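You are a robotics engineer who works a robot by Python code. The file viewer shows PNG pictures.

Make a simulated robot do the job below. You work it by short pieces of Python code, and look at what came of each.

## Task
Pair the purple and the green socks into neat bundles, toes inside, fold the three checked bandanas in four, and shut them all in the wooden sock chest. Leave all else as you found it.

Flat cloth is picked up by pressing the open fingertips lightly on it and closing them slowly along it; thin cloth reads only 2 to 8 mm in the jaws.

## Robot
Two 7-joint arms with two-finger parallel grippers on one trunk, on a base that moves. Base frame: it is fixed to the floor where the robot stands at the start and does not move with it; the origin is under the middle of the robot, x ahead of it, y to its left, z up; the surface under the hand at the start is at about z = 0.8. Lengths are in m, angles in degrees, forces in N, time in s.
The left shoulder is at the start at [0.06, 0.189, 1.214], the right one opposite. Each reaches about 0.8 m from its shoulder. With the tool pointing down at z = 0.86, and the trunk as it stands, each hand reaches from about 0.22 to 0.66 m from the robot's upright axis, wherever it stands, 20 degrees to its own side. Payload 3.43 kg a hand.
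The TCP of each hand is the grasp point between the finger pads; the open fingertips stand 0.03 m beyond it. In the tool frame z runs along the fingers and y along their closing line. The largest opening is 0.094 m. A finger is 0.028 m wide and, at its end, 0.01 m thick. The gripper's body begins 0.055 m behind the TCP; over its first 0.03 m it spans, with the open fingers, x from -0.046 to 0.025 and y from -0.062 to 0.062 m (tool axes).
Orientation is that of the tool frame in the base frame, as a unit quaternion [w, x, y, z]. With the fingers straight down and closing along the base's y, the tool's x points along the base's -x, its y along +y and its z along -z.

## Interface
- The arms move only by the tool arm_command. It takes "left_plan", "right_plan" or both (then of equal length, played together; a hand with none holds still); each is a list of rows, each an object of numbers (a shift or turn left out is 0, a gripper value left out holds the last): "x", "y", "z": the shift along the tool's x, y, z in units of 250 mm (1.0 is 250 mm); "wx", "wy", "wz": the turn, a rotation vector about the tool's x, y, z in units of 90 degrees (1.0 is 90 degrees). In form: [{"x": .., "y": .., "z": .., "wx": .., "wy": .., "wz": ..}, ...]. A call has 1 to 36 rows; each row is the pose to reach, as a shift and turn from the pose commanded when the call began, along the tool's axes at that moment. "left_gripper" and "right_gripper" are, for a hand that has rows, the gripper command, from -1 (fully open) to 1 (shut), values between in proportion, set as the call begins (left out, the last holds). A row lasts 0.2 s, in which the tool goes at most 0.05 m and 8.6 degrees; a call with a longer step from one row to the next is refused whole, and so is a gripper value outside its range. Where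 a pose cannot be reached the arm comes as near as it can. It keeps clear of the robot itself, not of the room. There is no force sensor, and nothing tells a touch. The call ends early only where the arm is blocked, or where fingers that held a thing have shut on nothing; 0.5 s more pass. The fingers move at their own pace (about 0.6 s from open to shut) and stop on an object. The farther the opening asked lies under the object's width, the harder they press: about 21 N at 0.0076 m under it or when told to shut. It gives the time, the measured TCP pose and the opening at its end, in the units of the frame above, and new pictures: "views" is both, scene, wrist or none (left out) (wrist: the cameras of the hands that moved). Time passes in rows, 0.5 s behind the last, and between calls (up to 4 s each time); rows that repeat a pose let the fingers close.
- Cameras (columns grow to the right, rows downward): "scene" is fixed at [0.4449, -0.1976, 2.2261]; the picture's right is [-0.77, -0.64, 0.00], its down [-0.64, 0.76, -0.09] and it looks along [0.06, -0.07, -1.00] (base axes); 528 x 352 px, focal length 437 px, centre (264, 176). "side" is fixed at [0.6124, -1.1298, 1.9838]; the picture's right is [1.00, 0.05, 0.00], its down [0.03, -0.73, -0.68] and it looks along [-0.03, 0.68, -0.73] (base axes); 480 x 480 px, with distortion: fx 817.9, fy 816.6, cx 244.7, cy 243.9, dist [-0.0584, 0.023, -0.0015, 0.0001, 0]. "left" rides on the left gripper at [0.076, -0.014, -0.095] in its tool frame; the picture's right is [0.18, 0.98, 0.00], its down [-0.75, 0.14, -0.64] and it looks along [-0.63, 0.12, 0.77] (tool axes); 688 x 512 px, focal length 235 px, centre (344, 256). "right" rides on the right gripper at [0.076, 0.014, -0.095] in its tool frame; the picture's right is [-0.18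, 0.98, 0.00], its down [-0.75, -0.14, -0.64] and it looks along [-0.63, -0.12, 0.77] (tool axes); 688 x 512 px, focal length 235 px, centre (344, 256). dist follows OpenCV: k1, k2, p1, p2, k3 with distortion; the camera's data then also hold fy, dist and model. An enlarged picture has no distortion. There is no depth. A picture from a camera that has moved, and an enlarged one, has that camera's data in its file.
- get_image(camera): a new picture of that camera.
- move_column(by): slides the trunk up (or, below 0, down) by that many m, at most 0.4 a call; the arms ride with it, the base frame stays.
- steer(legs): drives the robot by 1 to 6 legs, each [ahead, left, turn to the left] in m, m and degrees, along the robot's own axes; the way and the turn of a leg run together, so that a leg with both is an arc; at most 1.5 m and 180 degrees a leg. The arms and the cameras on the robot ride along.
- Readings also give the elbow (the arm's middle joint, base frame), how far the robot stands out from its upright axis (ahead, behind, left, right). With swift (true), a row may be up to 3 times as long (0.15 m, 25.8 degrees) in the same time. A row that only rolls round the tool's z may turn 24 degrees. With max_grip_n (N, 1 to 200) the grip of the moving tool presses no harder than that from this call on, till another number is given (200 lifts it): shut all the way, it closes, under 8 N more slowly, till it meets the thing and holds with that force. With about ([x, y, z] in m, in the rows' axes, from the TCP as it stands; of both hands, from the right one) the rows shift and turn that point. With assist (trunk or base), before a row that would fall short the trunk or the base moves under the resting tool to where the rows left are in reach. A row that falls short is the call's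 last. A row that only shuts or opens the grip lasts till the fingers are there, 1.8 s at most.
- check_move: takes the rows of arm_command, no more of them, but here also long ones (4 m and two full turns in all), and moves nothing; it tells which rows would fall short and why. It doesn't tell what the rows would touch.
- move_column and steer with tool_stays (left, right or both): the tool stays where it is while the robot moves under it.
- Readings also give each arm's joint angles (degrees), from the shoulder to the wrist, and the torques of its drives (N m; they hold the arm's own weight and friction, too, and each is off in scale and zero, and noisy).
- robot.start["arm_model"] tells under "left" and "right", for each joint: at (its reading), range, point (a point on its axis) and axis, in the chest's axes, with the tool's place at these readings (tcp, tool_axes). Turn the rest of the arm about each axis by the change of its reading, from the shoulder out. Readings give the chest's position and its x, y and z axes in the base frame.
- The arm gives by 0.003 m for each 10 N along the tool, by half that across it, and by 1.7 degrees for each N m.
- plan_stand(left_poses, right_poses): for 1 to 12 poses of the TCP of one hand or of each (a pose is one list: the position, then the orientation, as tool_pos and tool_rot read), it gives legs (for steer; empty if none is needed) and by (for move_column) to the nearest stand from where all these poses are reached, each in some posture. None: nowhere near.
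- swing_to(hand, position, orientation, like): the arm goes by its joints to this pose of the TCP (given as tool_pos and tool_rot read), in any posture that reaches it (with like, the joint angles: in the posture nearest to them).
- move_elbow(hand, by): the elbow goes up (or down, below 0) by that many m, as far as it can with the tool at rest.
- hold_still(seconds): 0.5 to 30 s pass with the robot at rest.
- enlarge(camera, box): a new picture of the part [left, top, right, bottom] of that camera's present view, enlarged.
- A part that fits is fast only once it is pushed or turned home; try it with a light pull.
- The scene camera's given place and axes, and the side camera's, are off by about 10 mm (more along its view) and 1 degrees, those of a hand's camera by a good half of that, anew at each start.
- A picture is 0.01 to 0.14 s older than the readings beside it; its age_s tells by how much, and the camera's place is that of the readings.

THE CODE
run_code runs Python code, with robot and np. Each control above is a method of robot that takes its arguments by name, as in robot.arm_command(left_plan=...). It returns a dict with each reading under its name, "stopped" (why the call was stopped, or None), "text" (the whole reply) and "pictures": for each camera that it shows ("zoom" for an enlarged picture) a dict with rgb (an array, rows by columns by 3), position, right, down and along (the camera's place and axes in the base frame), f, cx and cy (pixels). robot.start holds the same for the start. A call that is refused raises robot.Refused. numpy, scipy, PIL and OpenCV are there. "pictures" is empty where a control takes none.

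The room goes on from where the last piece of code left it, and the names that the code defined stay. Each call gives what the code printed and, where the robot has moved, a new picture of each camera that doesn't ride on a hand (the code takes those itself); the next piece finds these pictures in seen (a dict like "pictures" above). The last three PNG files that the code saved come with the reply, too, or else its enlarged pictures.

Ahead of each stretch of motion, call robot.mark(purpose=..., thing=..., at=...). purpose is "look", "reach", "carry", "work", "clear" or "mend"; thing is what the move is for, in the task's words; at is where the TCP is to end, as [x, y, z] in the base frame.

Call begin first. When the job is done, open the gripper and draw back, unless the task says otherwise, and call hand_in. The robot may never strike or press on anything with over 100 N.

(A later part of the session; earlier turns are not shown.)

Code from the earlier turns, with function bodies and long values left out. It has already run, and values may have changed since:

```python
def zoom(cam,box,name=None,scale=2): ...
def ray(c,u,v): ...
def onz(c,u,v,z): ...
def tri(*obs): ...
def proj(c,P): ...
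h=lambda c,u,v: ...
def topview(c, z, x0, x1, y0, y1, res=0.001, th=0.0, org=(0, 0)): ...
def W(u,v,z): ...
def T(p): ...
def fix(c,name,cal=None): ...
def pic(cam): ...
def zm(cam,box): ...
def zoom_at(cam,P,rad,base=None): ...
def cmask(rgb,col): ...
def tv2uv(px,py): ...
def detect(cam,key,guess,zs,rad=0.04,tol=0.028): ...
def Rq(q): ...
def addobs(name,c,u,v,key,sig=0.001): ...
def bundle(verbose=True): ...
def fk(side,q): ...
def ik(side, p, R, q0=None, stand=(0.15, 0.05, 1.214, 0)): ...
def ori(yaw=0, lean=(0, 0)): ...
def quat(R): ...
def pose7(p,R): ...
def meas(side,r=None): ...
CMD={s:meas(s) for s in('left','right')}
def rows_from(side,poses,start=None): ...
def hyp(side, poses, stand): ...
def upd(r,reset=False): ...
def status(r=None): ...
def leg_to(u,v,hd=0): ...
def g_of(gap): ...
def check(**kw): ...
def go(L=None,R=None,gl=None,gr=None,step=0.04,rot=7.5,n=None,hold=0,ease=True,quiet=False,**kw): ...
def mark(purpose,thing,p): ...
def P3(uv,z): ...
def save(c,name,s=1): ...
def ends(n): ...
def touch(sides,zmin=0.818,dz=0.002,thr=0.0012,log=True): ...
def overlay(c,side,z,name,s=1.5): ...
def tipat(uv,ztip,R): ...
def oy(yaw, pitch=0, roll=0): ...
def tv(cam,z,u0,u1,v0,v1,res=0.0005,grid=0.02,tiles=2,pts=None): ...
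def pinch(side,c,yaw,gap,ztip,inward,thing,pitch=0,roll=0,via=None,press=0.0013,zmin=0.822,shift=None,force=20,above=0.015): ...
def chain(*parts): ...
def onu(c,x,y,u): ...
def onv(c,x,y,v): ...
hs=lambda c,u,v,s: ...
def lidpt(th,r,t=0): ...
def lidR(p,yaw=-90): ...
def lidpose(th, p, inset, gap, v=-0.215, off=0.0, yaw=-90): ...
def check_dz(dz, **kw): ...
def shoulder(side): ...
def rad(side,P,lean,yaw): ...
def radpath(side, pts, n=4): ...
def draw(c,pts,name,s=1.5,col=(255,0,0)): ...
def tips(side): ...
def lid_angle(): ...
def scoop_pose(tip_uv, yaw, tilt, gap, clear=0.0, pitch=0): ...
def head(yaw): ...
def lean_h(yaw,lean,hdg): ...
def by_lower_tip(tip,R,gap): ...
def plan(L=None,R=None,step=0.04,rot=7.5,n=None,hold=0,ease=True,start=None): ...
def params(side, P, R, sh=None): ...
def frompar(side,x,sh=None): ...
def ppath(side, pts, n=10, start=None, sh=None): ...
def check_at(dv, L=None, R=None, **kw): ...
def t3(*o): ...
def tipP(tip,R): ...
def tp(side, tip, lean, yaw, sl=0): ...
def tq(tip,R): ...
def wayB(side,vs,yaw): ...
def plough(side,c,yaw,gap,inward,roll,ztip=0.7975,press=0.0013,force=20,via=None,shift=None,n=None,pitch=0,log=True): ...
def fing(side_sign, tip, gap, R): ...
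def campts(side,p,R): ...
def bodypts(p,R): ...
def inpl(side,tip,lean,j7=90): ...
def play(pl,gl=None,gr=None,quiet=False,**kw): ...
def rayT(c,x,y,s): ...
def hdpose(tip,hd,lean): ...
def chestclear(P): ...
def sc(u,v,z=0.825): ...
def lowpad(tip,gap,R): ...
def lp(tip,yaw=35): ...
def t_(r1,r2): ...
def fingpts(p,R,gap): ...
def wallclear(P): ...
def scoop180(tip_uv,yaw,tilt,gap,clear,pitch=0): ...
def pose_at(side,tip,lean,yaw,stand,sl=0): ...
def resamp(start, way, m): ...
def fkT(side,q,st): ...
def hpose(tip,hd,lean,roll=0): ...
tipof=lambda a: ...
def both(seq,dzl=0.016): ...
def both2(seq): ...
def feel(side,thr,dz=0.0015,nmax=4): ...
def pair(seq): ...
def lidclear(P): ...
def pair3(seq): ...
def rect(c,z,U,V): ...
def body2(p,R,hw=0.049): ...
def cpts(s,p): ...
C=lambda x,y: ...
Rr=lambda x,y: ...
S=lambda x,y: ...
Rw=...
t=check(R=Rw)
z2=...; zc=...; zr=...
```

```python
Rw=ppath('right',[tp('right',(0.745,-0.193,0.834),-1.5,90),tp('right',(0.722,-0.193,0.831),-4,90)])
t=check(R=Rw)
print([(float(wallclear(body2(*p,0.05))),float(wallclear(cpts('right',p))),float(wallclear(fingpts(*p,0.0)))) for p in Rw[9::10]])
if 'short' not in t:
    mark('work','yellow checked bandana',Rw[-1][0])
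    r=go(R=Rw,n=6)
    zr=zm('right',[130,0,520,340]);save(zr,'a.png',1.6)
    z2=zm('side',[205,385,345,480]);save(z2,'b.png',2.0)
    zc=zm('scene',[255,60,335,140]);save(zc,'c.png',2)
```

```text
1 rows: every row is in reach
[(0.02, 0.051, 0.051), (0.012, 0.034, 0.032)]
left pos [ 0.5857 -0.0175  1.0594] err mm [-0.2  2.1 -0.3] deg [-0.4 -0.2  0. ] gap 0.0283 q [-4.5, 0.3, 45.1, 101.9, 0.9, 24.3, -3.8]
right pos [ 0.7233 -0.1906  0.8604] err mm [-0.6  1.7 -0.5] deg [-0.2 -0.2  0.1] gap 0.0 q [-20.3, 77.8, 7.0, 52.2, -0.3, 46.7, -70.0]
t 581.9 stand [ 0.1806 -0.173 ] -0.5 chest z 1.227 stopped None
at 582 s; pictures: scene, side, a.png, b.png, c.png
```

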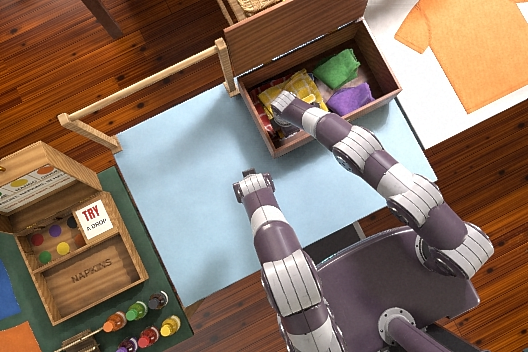

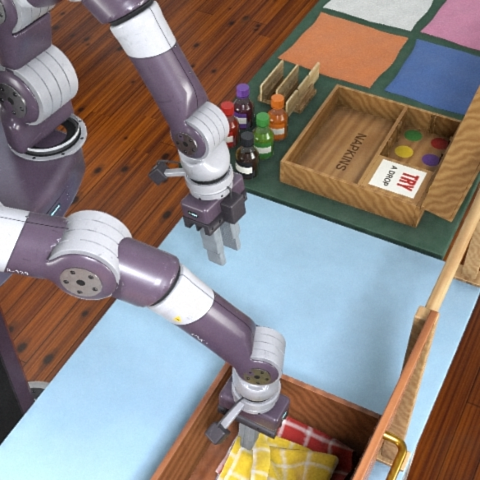

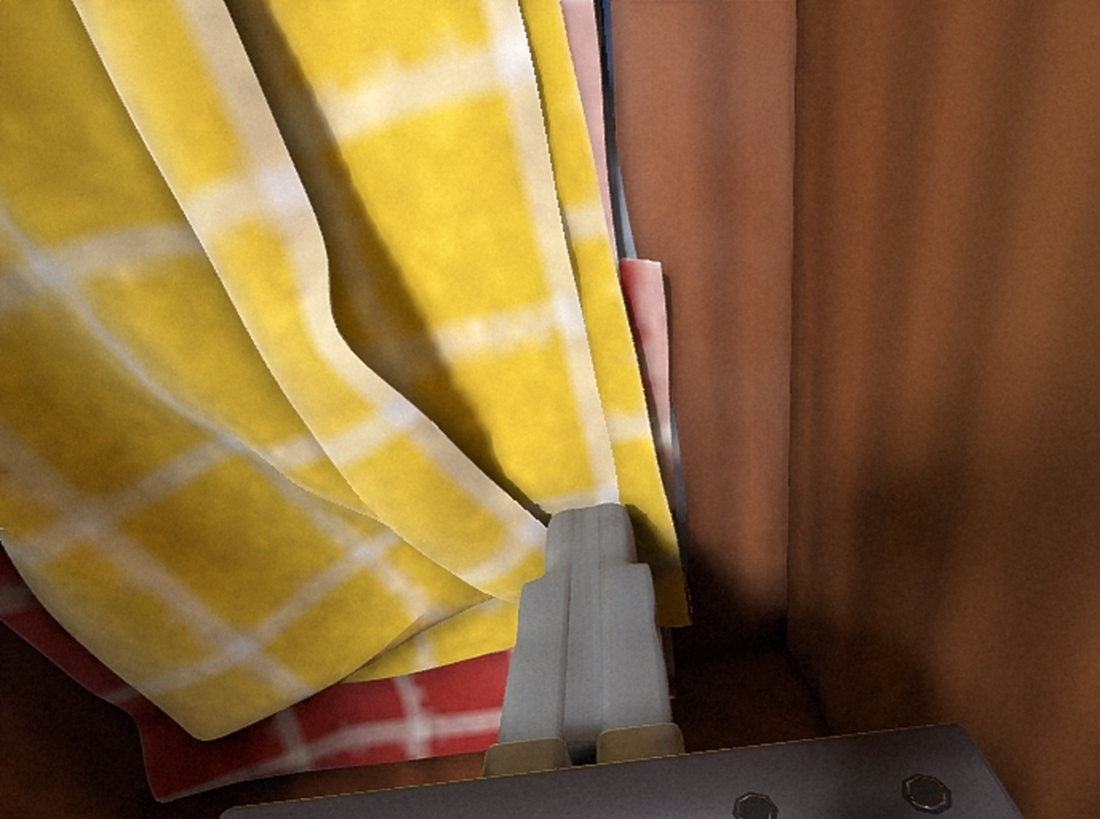

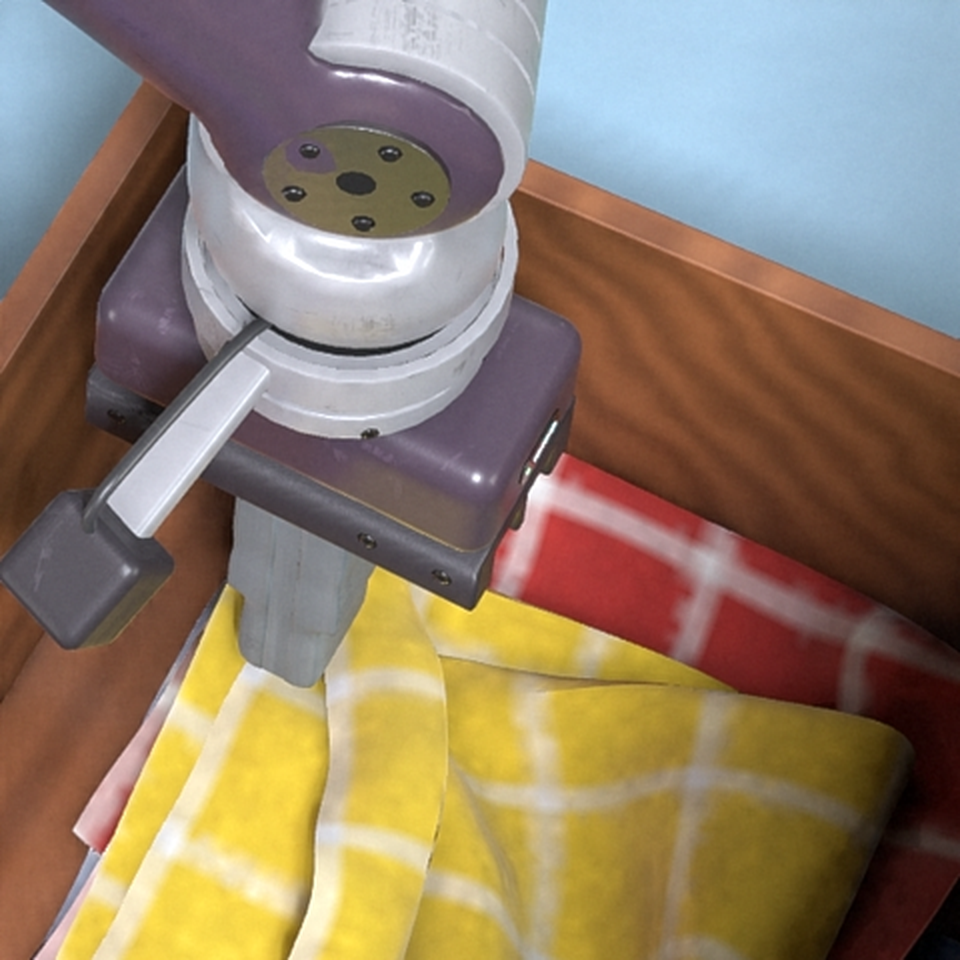

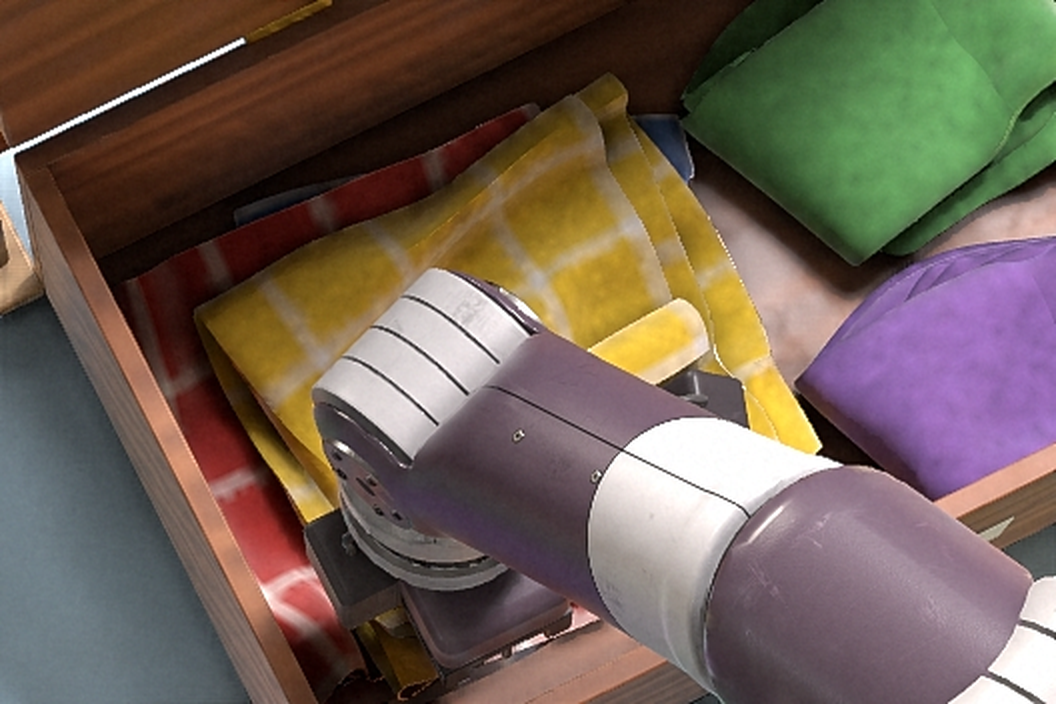

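```python
Rw=ppath('right',[tp('right',(0.721,-0.193,0.852),-3,90),tp('right',(0.738,-0.225,0.885),0,90),tp('right',(0.768,-0.29,0.888),2,90)])
t=check(R=Rw)
if 'short' not in t:
    mark('reach','yellow checked bandana',Rw[-1][0])
    r=go(R=Rw,n=8)
    zr=zm('right',[190,90,520,340]);save(zr,'a.png',1.6)
    z2=zm('side',[205,385,345,480]);save(z2,'b.png',2.0)
    zc=zm('scene',[255,60,335,140]);save(zc,'c.png',2)
```

```text
5 rows: every row is in reach
left pos [ 0.5856 -0.0178  1.0594] err mm [-0.3  1.8 -0.3] deg [-0.3 -0.2  0. ] gap 0.0283 q [-4.5, 0.3, 45.1, 102.0, 0.9, 24.3, -3.8]
right pos [ 0.7669 -0.2883  0.9178] err mm [-0.1  1.8 -0.2] deg [-0.1 -0.1  0.2] gap 0.0 q [-8.7, 67.3, 9.0, 59.0, -0.2, 42.6, -81.7]
t 583.9 stand [ 0.1806 -0.173 ] -0.5 chest z 1.227 stopped None
at 584 s; pictures: scene, side, a.png, b.png, c.png
```

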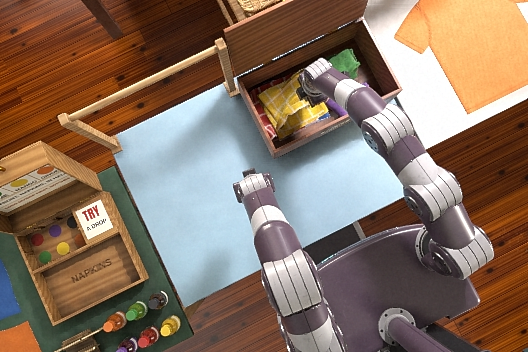

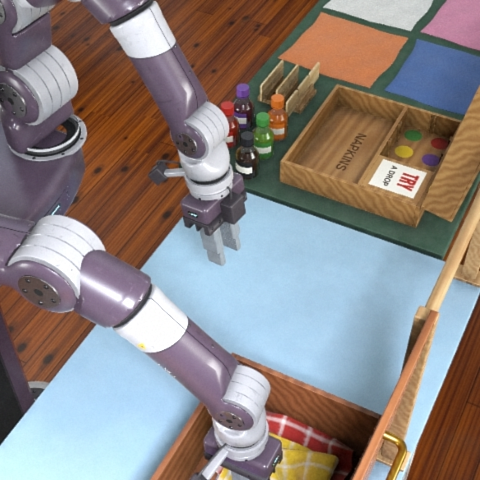

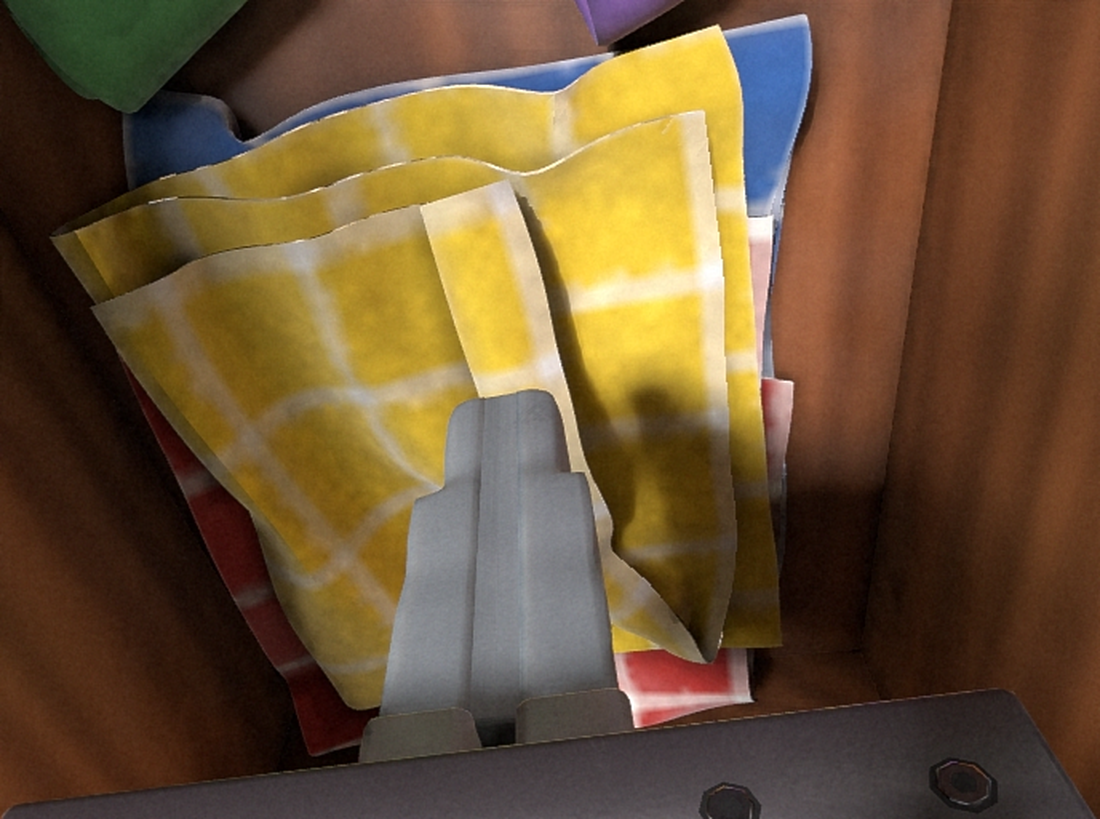

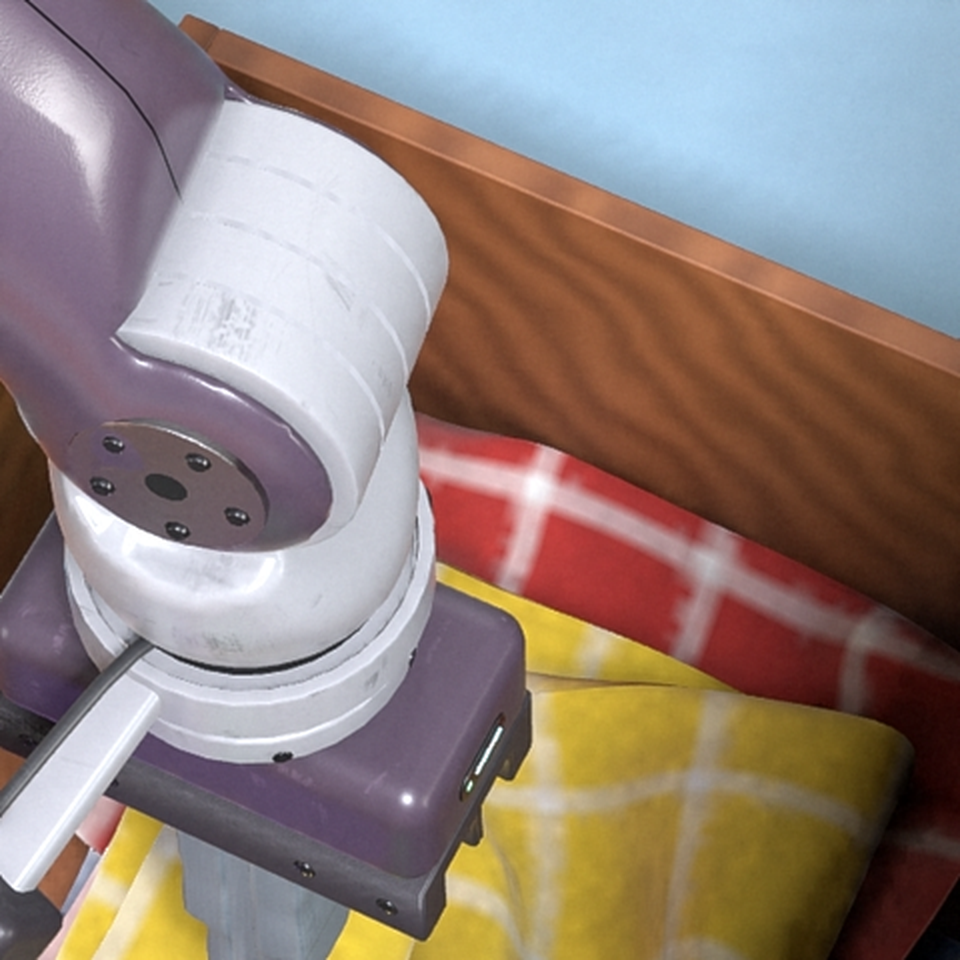

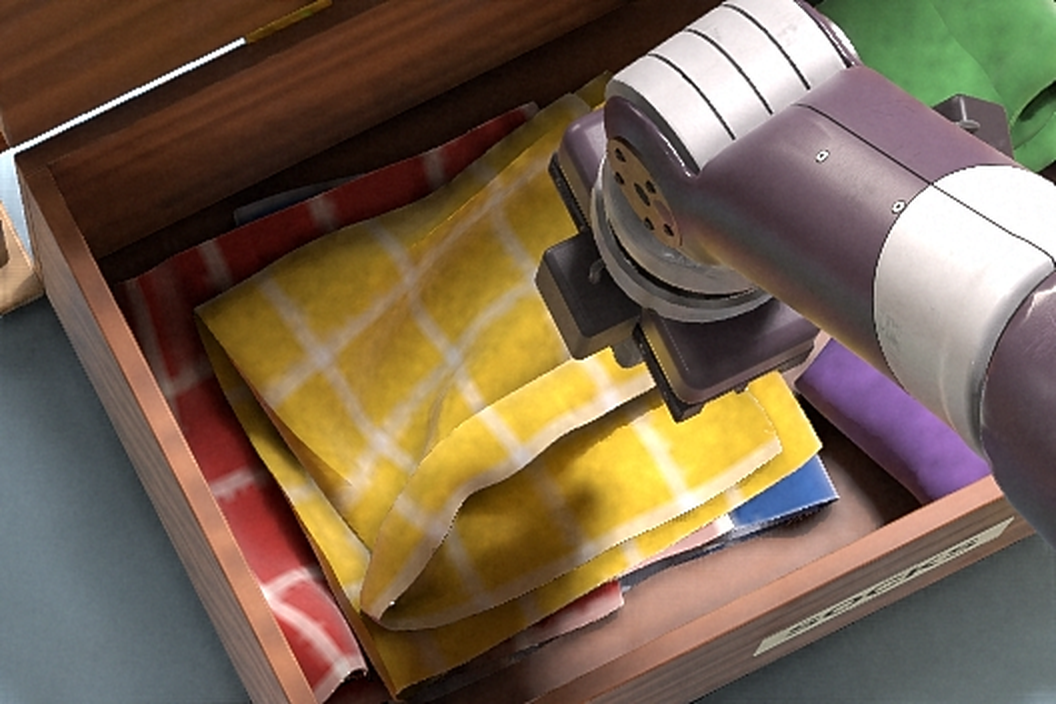

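```python
C=lambda x,y:hs(zc,x,y,2);Rr=lambda x,y:hs(zr,x,y,1.6)
print('endC',t3(C(618,400),Rr(553,365)),'crestC',t3(C(594,355),Rr(478,385)))
print('near end corner',t3(C(780,450),Rr(705,110)),'near endC',t3(C(690,512),Rr(722,273)),'tube',t3(C(378,622),Rr(710,662)))
for nm,(x,y) in dict(crestR=(420,205),endR=(510,182),crestC=(478,385),endC=(553,365)).items():
    print(nm,[T(onz(*Rr(x,y),z)).round(3)[:2].tolist() for z in (0.825,0.835,0.845)])
```

```text
endC (array([ 0.7616, -0.2826,  0.8422]), array([0.7, 0.7])) crestC (array([ 0.7801, -0.2819,  0.8451]), array([1., 1.]))
near end corner (array([ 0.7212, -0.3295,  0.8293]), array([1., 1.])) near endC (array([ 0.7168, -0.2907,  0.8226]), array([1.5, 1.5])) tube (array([ 0.7271, -0.1677,  0.8431]), array([1., 1.]))
crestR [[0.788, -0.32], [0.786, -0.323], [0.784, -0.325]]
endR [[0.766, -0.321], [0.765, -0.324], [0.764, -0.326]]
crestC [[0.785, -0.271], [0.783, -0.277], [0.781, -0.282]]
endC [[0.764, -0.274], [0.763, -0.279], [0.762, -0.284]]
at 584 s; pictures: none, as the robot has not moved
```

```python
Rw=ppath('right',[tp('right',(0.773,-0.292,0.85),1,90),tp('right',(0.773,-0.293,0.8225),1,90)])
t=check(R=Rw)
if 'short' not in t:
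    mark('reach','yellow checked bandana',Rw[-1][0])
    r=go(R=Rw,n=5,quiet=True);print((meas('right')[0]-CMD['right'][0]).round(4),r['right_joint torques'])
    Rw=ppath('right',[tp('right',(0.748,-0.295,0.8215),-1,90)])
    mark('work','yellow checked bandana',Rw[-1][0])
    r=go(R=Rw,n=4);print(r['right_joint torques'])
    zr=zm('right',[140,60,540,340]);save(zr,'a.png',1.6)
    zc=zm('scene',[255,60,335,140]);save(zc,'c.png',2)
```

```text
2 rows: every row is in reach
[0.0008 0.0018 0.0005] [0.78, -18.73, -11.37, -4.23, -0.09, 0.04, -0.16]
left pos [ 0.5856 -0.018   1.0594] err mm [-0.2  1.6 -0.3] deg [-0.3 -0.2  0. ] gap 0.0283 q [-4.5, 0.3, 45.1, 101.9, 0.9, 24.3, -3.8]
right pos [ 0.7486 -0.2936  0.852 ] err mm [0.1 1.4 0.5] deg [-0.  -0.2  0.2] gap 0.0 q [-8.5, 75.6, 10.1, 54.3, -0.1, 40.6, -82.1]
t 587.3 stand [ 0.1806 -0.173 ] -0.5 chest z 1.227 stopped None
[-0.15, -17.79, -10.73, -3.9, -0.05, 0.11, -0.06]
at 587 s; pictures: scene, side, a.png, c.png
```

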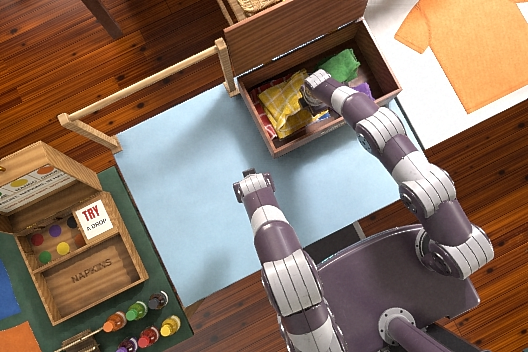

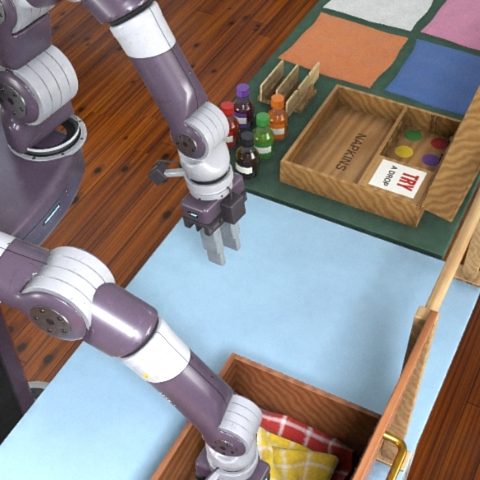

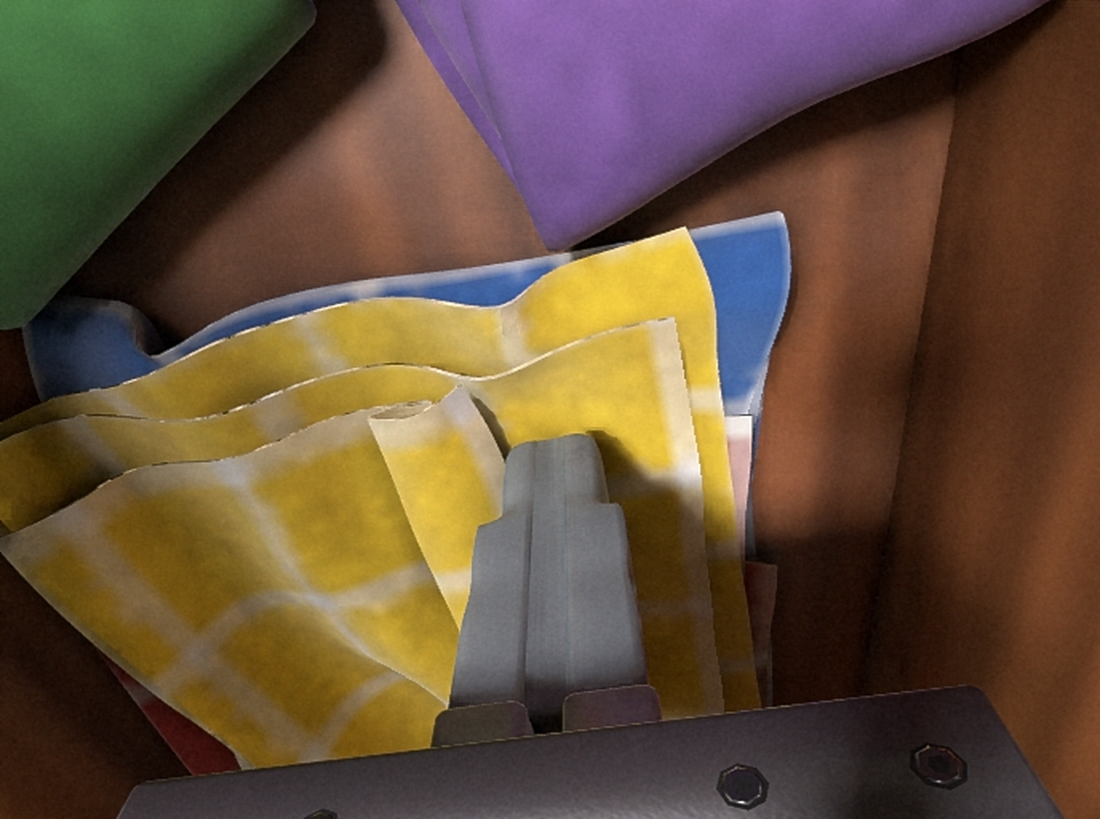

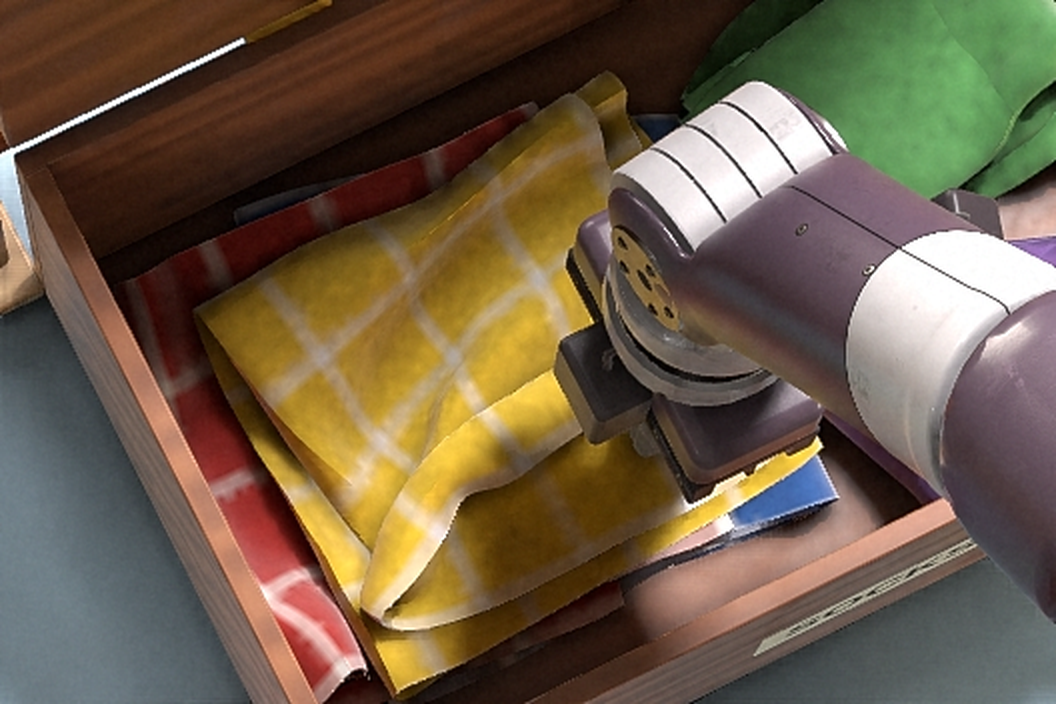

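```python
Rw=ppath('right',[tp('right',(0.749,-0.295,0.846),0,90),tp('right',(0.763,-0.294,0.856),0.5,90),tp('right',(0.773,-0.293,0.848),1,90),tp('right',(0.773,-0.293,0.8175),1,90)])
t=check(R=Rw)
if 'short' not in t:
    mark('reach','yellow checked bandana',Rw[-1][0])
    r=go(R=Rw,n=8,quiet=True)
    feel('right',0.0011,0.0015,3)
    zr=zm('right',[240,140,440,320]);save(zr,'a.png',1.4)
```

```text
3 rows: every row is in reach
z 0.8481 err [1.  1.7 0.6] [-19.01, -10.35, -3.93]
z 0.8463 err [0.9 2.1 0.3] [-19.17, -10.41, -3.72]
z 0.8451 err [0.4 1.7 0.6] [-18.86, -10.83, -4.19]
z 0.8435 err [0.4 1.5 0.5] [-18.63, -10.27, -3.55]
at 591 s; pictures: scene, side, a.png
```

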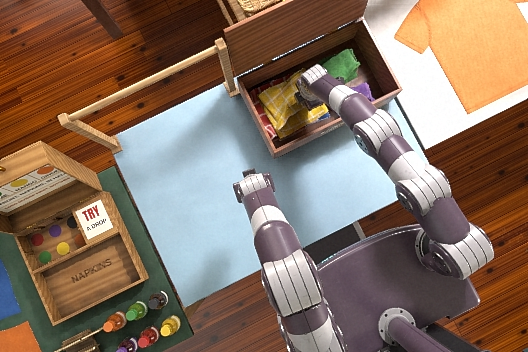

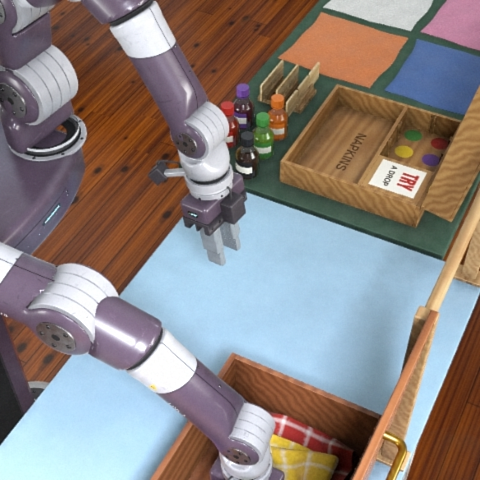

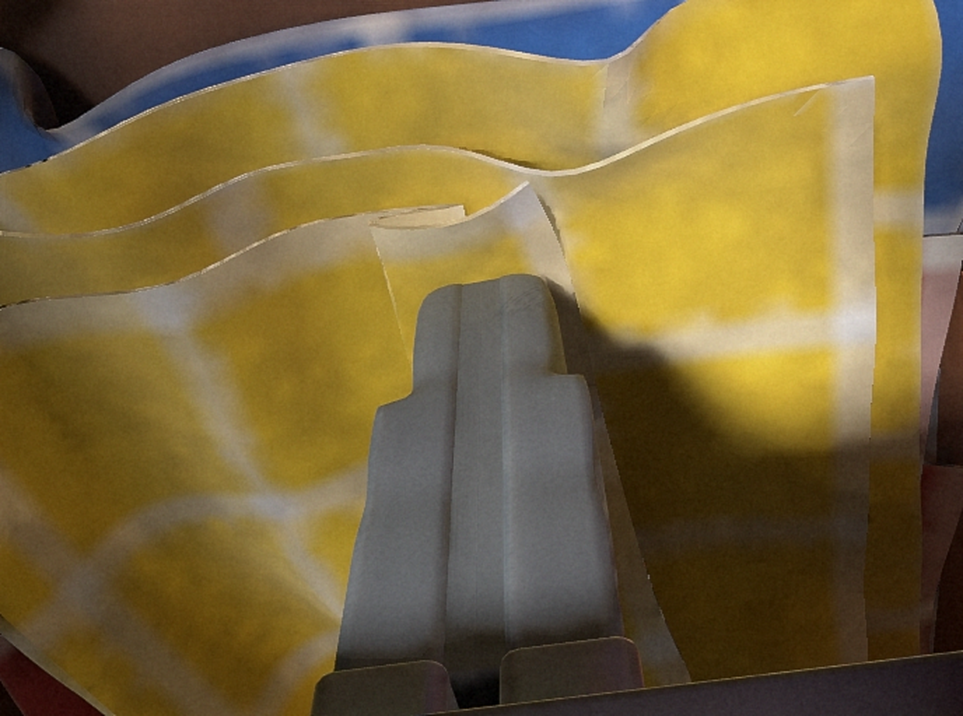

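```python
Rw=ppath('right',[tp('right',(0.771,-0.293,0.8115),1,90),tp('right',(0.755,-0.294,0.8112),0,90)])
mark('work','yellow checked bandana',Rw[-1][0])
r=go(R=Rw,n=4);print(r['right_joint torques'])
zr=zm('right',[140,60,540,340]);save(zr,'a.png',1.6)
zc=zm('scene',[255,60,335,140]);save(zc,'c.png',2)
```

```text
left pos [ 0.5856 -0.0178  1.0595] err mm [-0.3  1.8 -0.2] deg [-0.3 -0.2  0. ] gap 0.0283 q [-4.5, 0.3, 45.1, 101.9, 0.8, 24.3, -3.8]
right pos [ 0.756  -0.2915  0.843 ] err mm [1.  2.5 1.8] deg [-0.2 -0.1  0.1] gap 0.0 q [-8.6, 78.5, 9.3, 50.9, -0.3, 41.1, -81.8]
t 592.3 stand [ 0.1806 -0.173 ] -0.5 chest z 1.227 stopped None
[0.63, -15.91, -8.99, -2.95, -0.08, 0.35, -0.17]
at 592 s; pictures: scene, side, a.png, c.png
```

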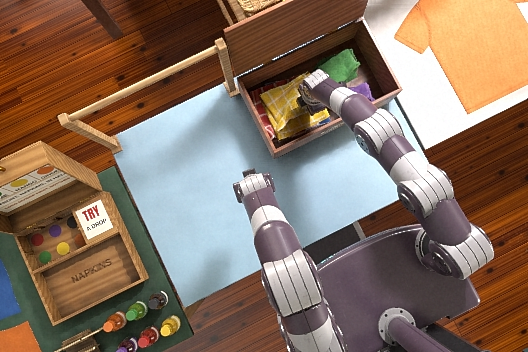

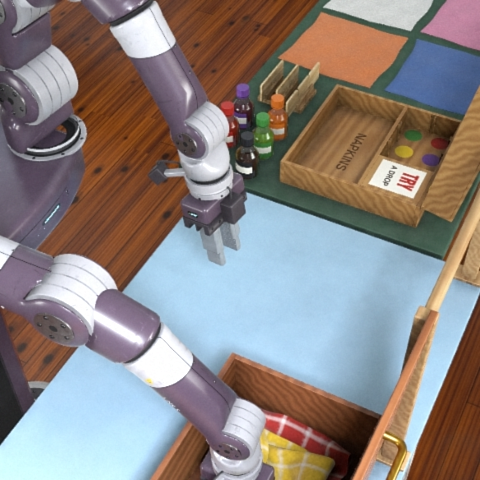

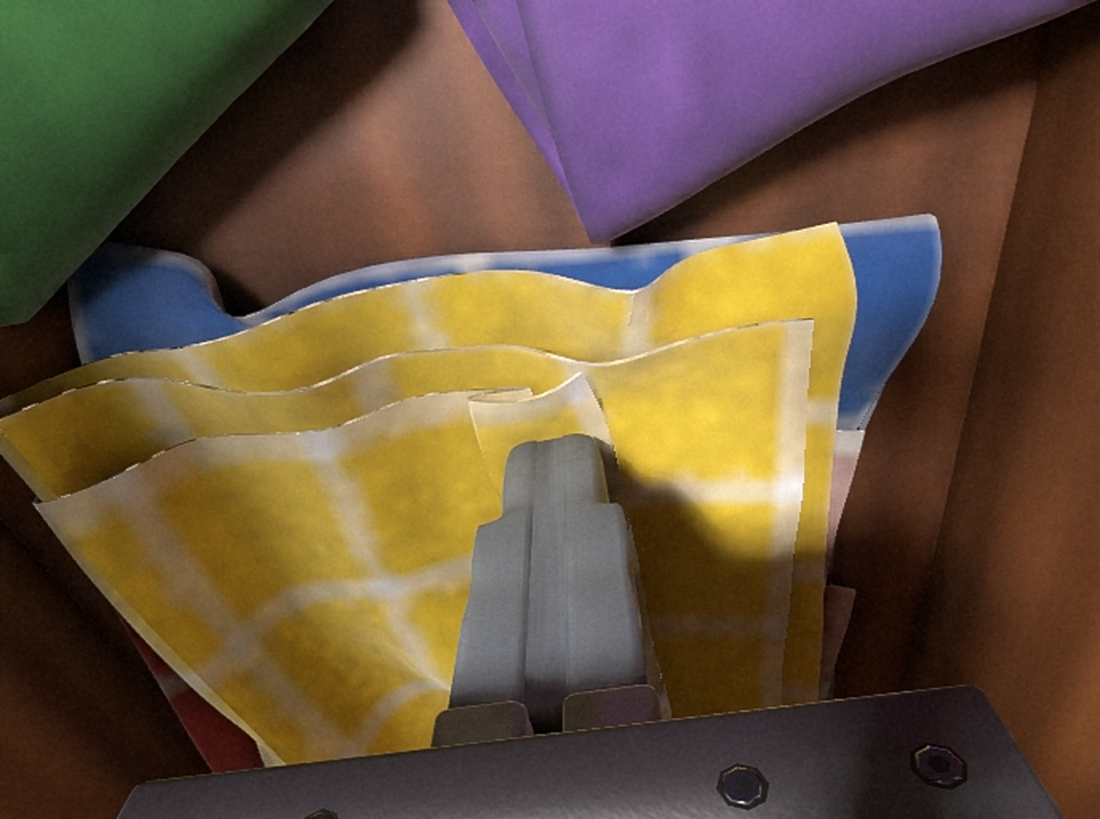

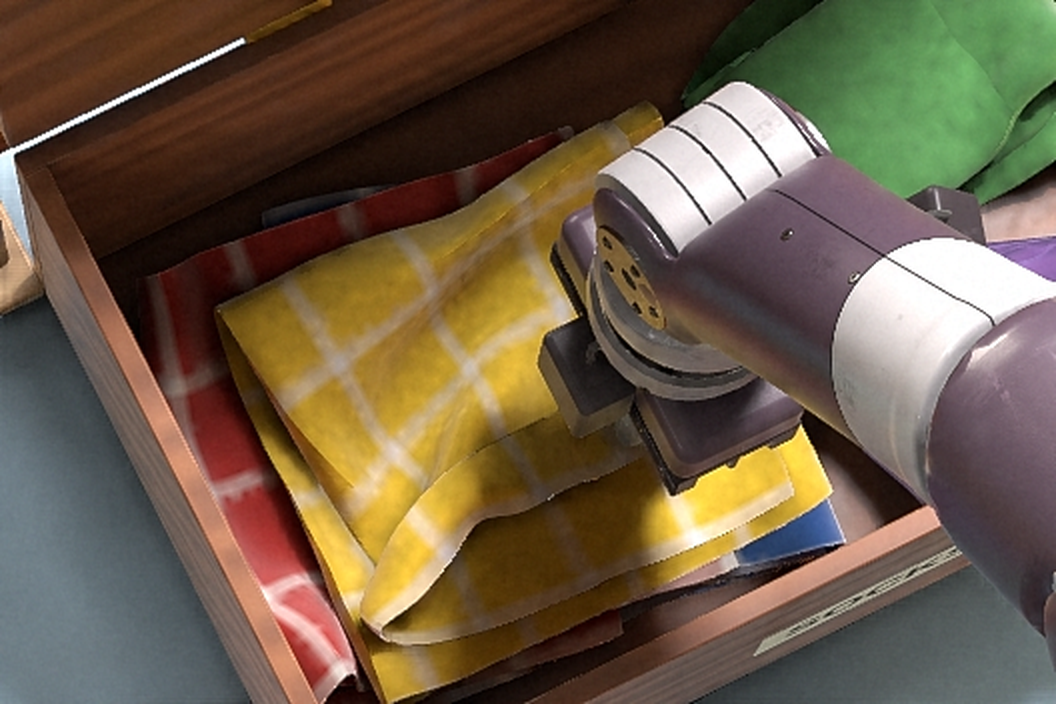

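```python
Rw=ppath('right',[tp('right',(0.756,-0.294,0.845),0,90),tp('right',(0.772,-0.294,0.868),2,90),tp('right',(0.797,-0.294,0.866),5,90)])
t=check(R=Rw)
if 'short' not in t:
    mark('reach','yellow checked bandana',Rw[-1][0])
    r=go(R=Rw,n=6)
    zr=zm('right',[220,80,600,340]);save(zr,'a.png',1.6)
    zc=zm('scene',[255,60,335,140]);save(zc,'c.png',2)
```

```text
3 rows: every row is in reach
left pos [ 0.5855 -0.0179  1.0595] err mm [-0.3  1.7 -0.2] deg [-0.3 -0.2  0. ] gap 0.0283 q [-4.5, 0.3, 45.1, 102.0, 0.8, 24.3, -3.8]
right pos [ 0.7948 -0.2927  0.8963] err mm [0.4 1.6 0.4] deg [-0.   0.2  0.1] gap 0.0 q [-7.9, 75.0, 7.0, 49.6, 0.0, 43.4, -82.6]
t 594.1 stand [ 0.1806 -0.173 ] -0.5 chest z 1.227 stopped None
at 594 s; pictures: scene, side, a.png, c.png
```

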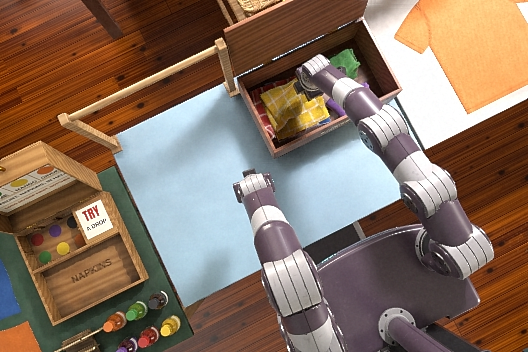

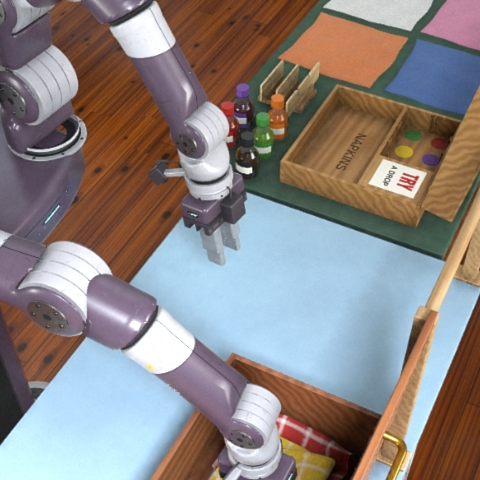

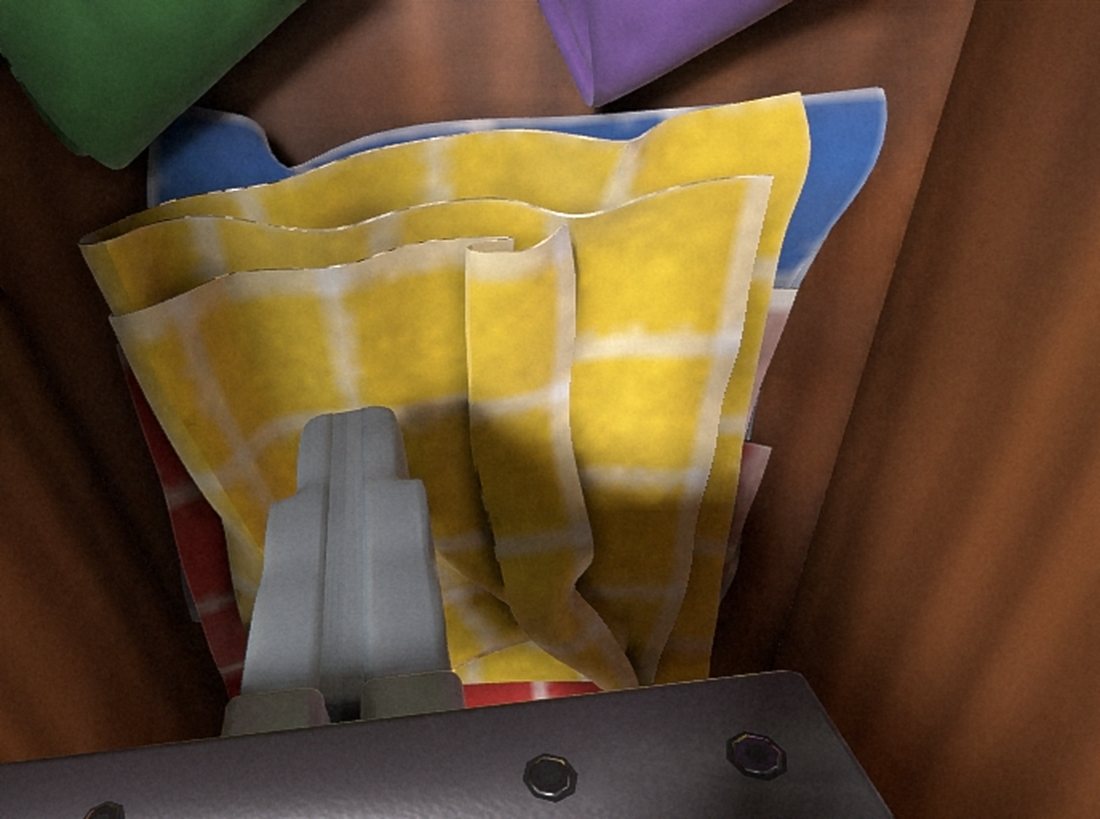

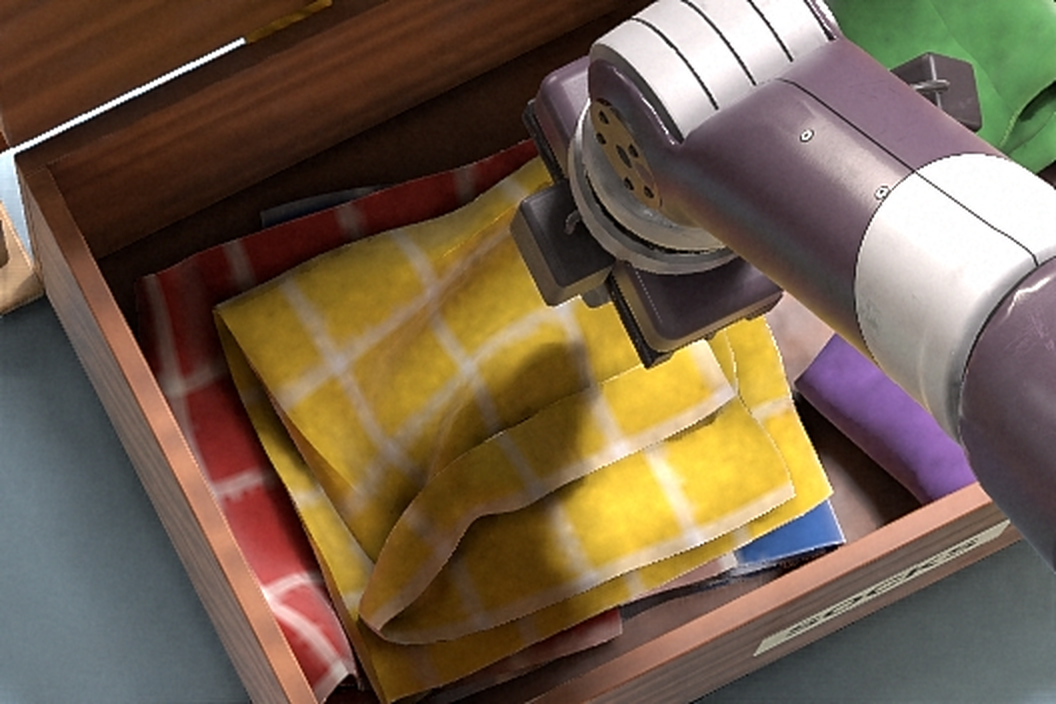

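```python
C=lambda x,y:hs(zc,x,y,2);Rr=lambda x,y:hs(zr,x,y,1.6)
print('endC',t3(C(628,455),Rr(570,392)),'crestC',t3(C(597,383),Rr(468,408)))
print('endR',t3(C(735,395),Rr(567,226)),'crestB',t3(C(500,432),Rr(497,550)),'endB',t3(C(535,500),Rr(592,542)))
print('surfC',t3(C(565,305),Rr(345,407)),'2nd corner',t3(C(795,493),Rr(772,177)),'2nd C',t3(C(693,540),Rr(730,347)),'3rd corner',t3(C(832,493),Rr(801,93)),'blue',t3(C(845,540),Rr(885,90)))
```

```text
endC (array([ 0.7458, -0.2796,  0.8251]), array([1.7, 1.7])) crestC (array([ 0.7734, -0.2811,  0.8299]), array([1., 1.]))
endR (array([ 0.7474, -0.3237,  0.8297]), array([1.7, 1.7])) crestB (array([ 0.7698, -0.2392,  0.841 ]), array([0.3, 0.3])) endB (array([ 0.7424, -0.239 ,  0.8407]), array([1., 1.]))
surfC (array([ 0.8059, -0.2846,  0.8272]), array([1.5, 1.5])) 2nd corner (array([ 0.7054, -0.3264,  0.8277]), array([2.1, 2.1])) 2nd C (array([ 0.7069, -0.2862,  0.8242]), array([1.8, 1.8])) 3rd corner (array([ 0.7002, -0.3399,  0.8215]), array([2.2, 2.2])) blue (array([ 0.6828, -0.3368,  0.8183]), array([2.2, 2.2]))
at 594 s; pictures: none, as the robot has not moved
```

```python
Rw=ppath('right',[tp('right',(0.797,-0.262,0.845),5,90),tp('right',(0.792,-0.258,0.826),3.5,90),tp('right',(0.775,-0.258,0.8245),0.5,90),tp('right',(0.742,-0.26,0.8245),-4,90)])
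t=check(R=Rw)
if 'short' not in t:
    mark('work','yellow checked bandana',Rw[-1][0])
    r=go(R=Rw,n=11)
    zr=zm('right',[140,0,540,340]);save(zr,'a.png',1.6)
    zc=zm('scene',[255,60,335,140]);save(zc,'c.png',2)
```

```text
4 rows: every row is in reach
left pos [ 0.5856 -0.0178  1.0594] err mm [-0.2  1.9 -0.3] deg [-0.3 -0.2  0. ] gap 0.0283 q [-4.5, 0.3, 45.1, 101.9, 0.8, 24.3, -3.8]
right pos [ 0.7444 -0.2576  0.8547] err mm [0.4 2.  0.3] deg [-0.2 -0.2  0.1] gap 0.0 q [-12.5, 78.7, 8.2, 49.3, -0.3, 47.4, -77.8]
t 596.8 stand [ 0.1806 -0.173 ] -0.5 chest z 1.2269 stopped None
at 597 s; pictures: scene, side, a.png, c.png
```

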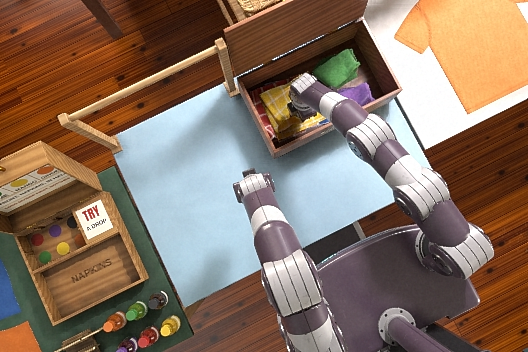

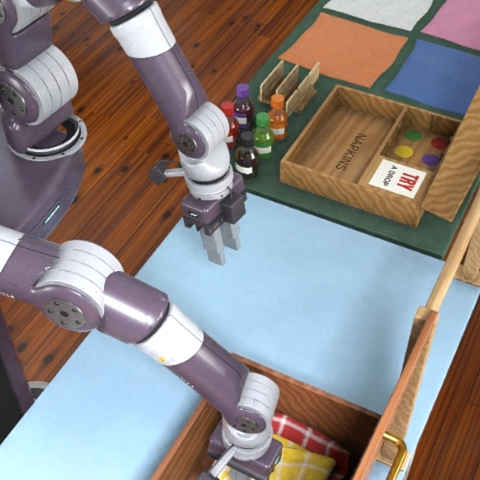

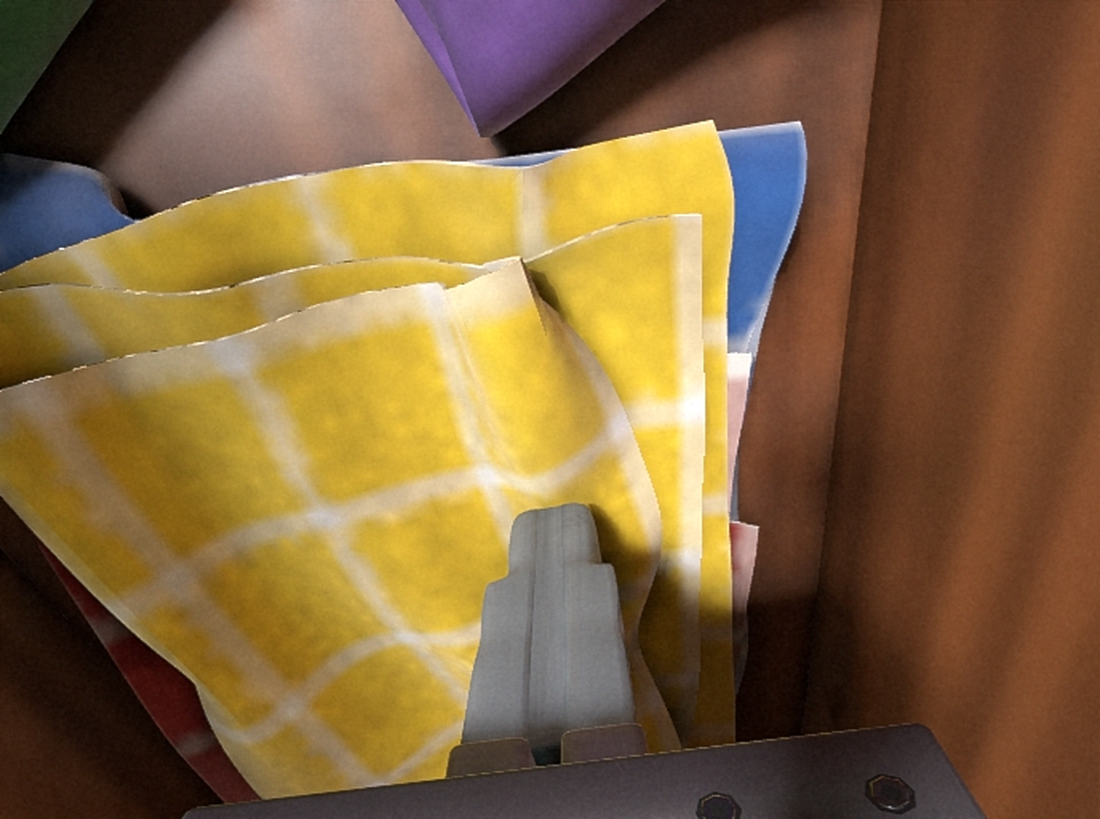

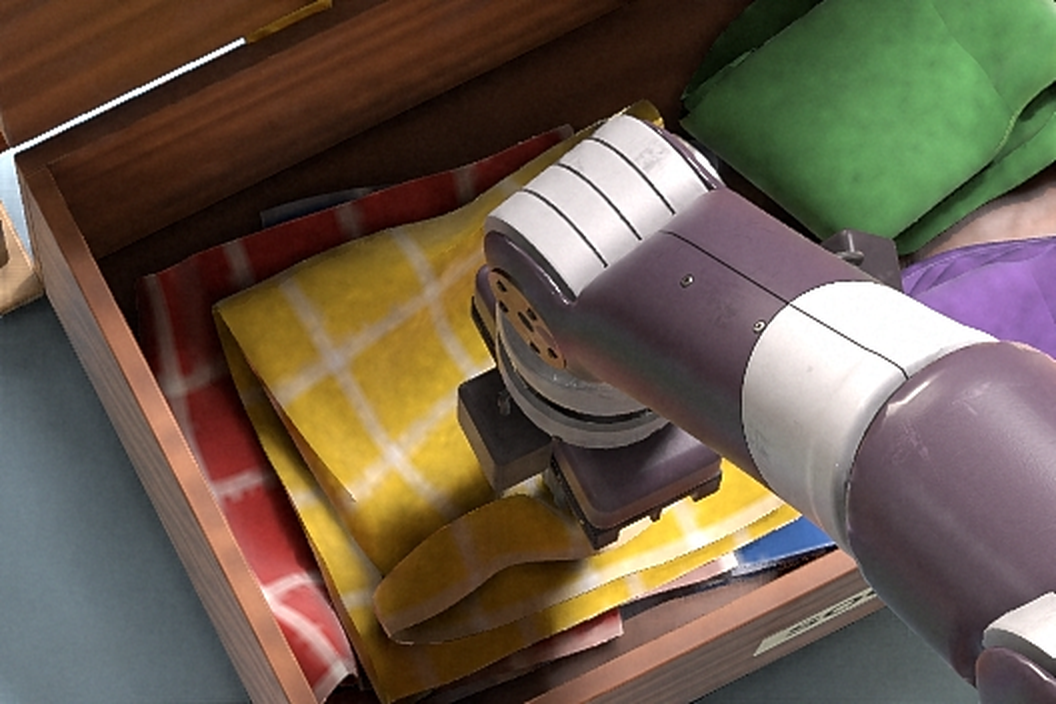

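```python
Rw=ppath('right',[tp('right',(0.727,-0.26,0.826),-5,90),tp('right',(0.723,-0.262,0.85),-4,90),tp('right',(0.745,-0.30,0.91),2,90),tp('right',(0.765,-0.345,0.95),8,90)])
t=check(R=Rw)
print([(float(wallclear(body2(*p,0.05))),float(wallclear(cpts('right',p))),float(wallclear(fingpts(*p,0.0)))) for p in Rw[9::10]])
if 'short' not in t:
    mark('clear','yellow checked bandana',Rw[-1][0])
    r=go(R=Rw,n=10)
    zr=zm('right',[240,110,480,320]);save(zr,'a.png',1.6)
    z2=zm('side',[205,385,365,480]);save(z2,'b.png',2.0)
    zc=zm('scene',[255,60,335,140]);save(zc,'c.png',2)
```

```text
6 rows: every row is in reach
[(0.018, 0.039, 0.038), (0.013, 0.046, 0.033), (0.064, 0.098, 0.06), (0.1, 0.134, 0.088)]
left pos [ 0.5857 -0.0181  1.0594] err mm [-0.2  1.5 -0.3] deg [-0.3 -0.2  0. ] gap 0.0283 q [-4.5, -0.6, 47.5, 100.3, 0.9, 24.4, -3.8]
right pos [ 0.7608 -0.3431  0.981 ] err mm [-0.1  2.1  1.3] deg [0.2 0.1 0.1] gap 0.0 q [-2.8, 53.0, 11.3, 73.7, 0.3, 33.9, -88.0]
t 599.3 stand [ 0.1806 -0.173 ] -0.5 chest z 1.2302 stopped None
at 599 s; pictures: scene, side, a.png, b.png, c.png
```

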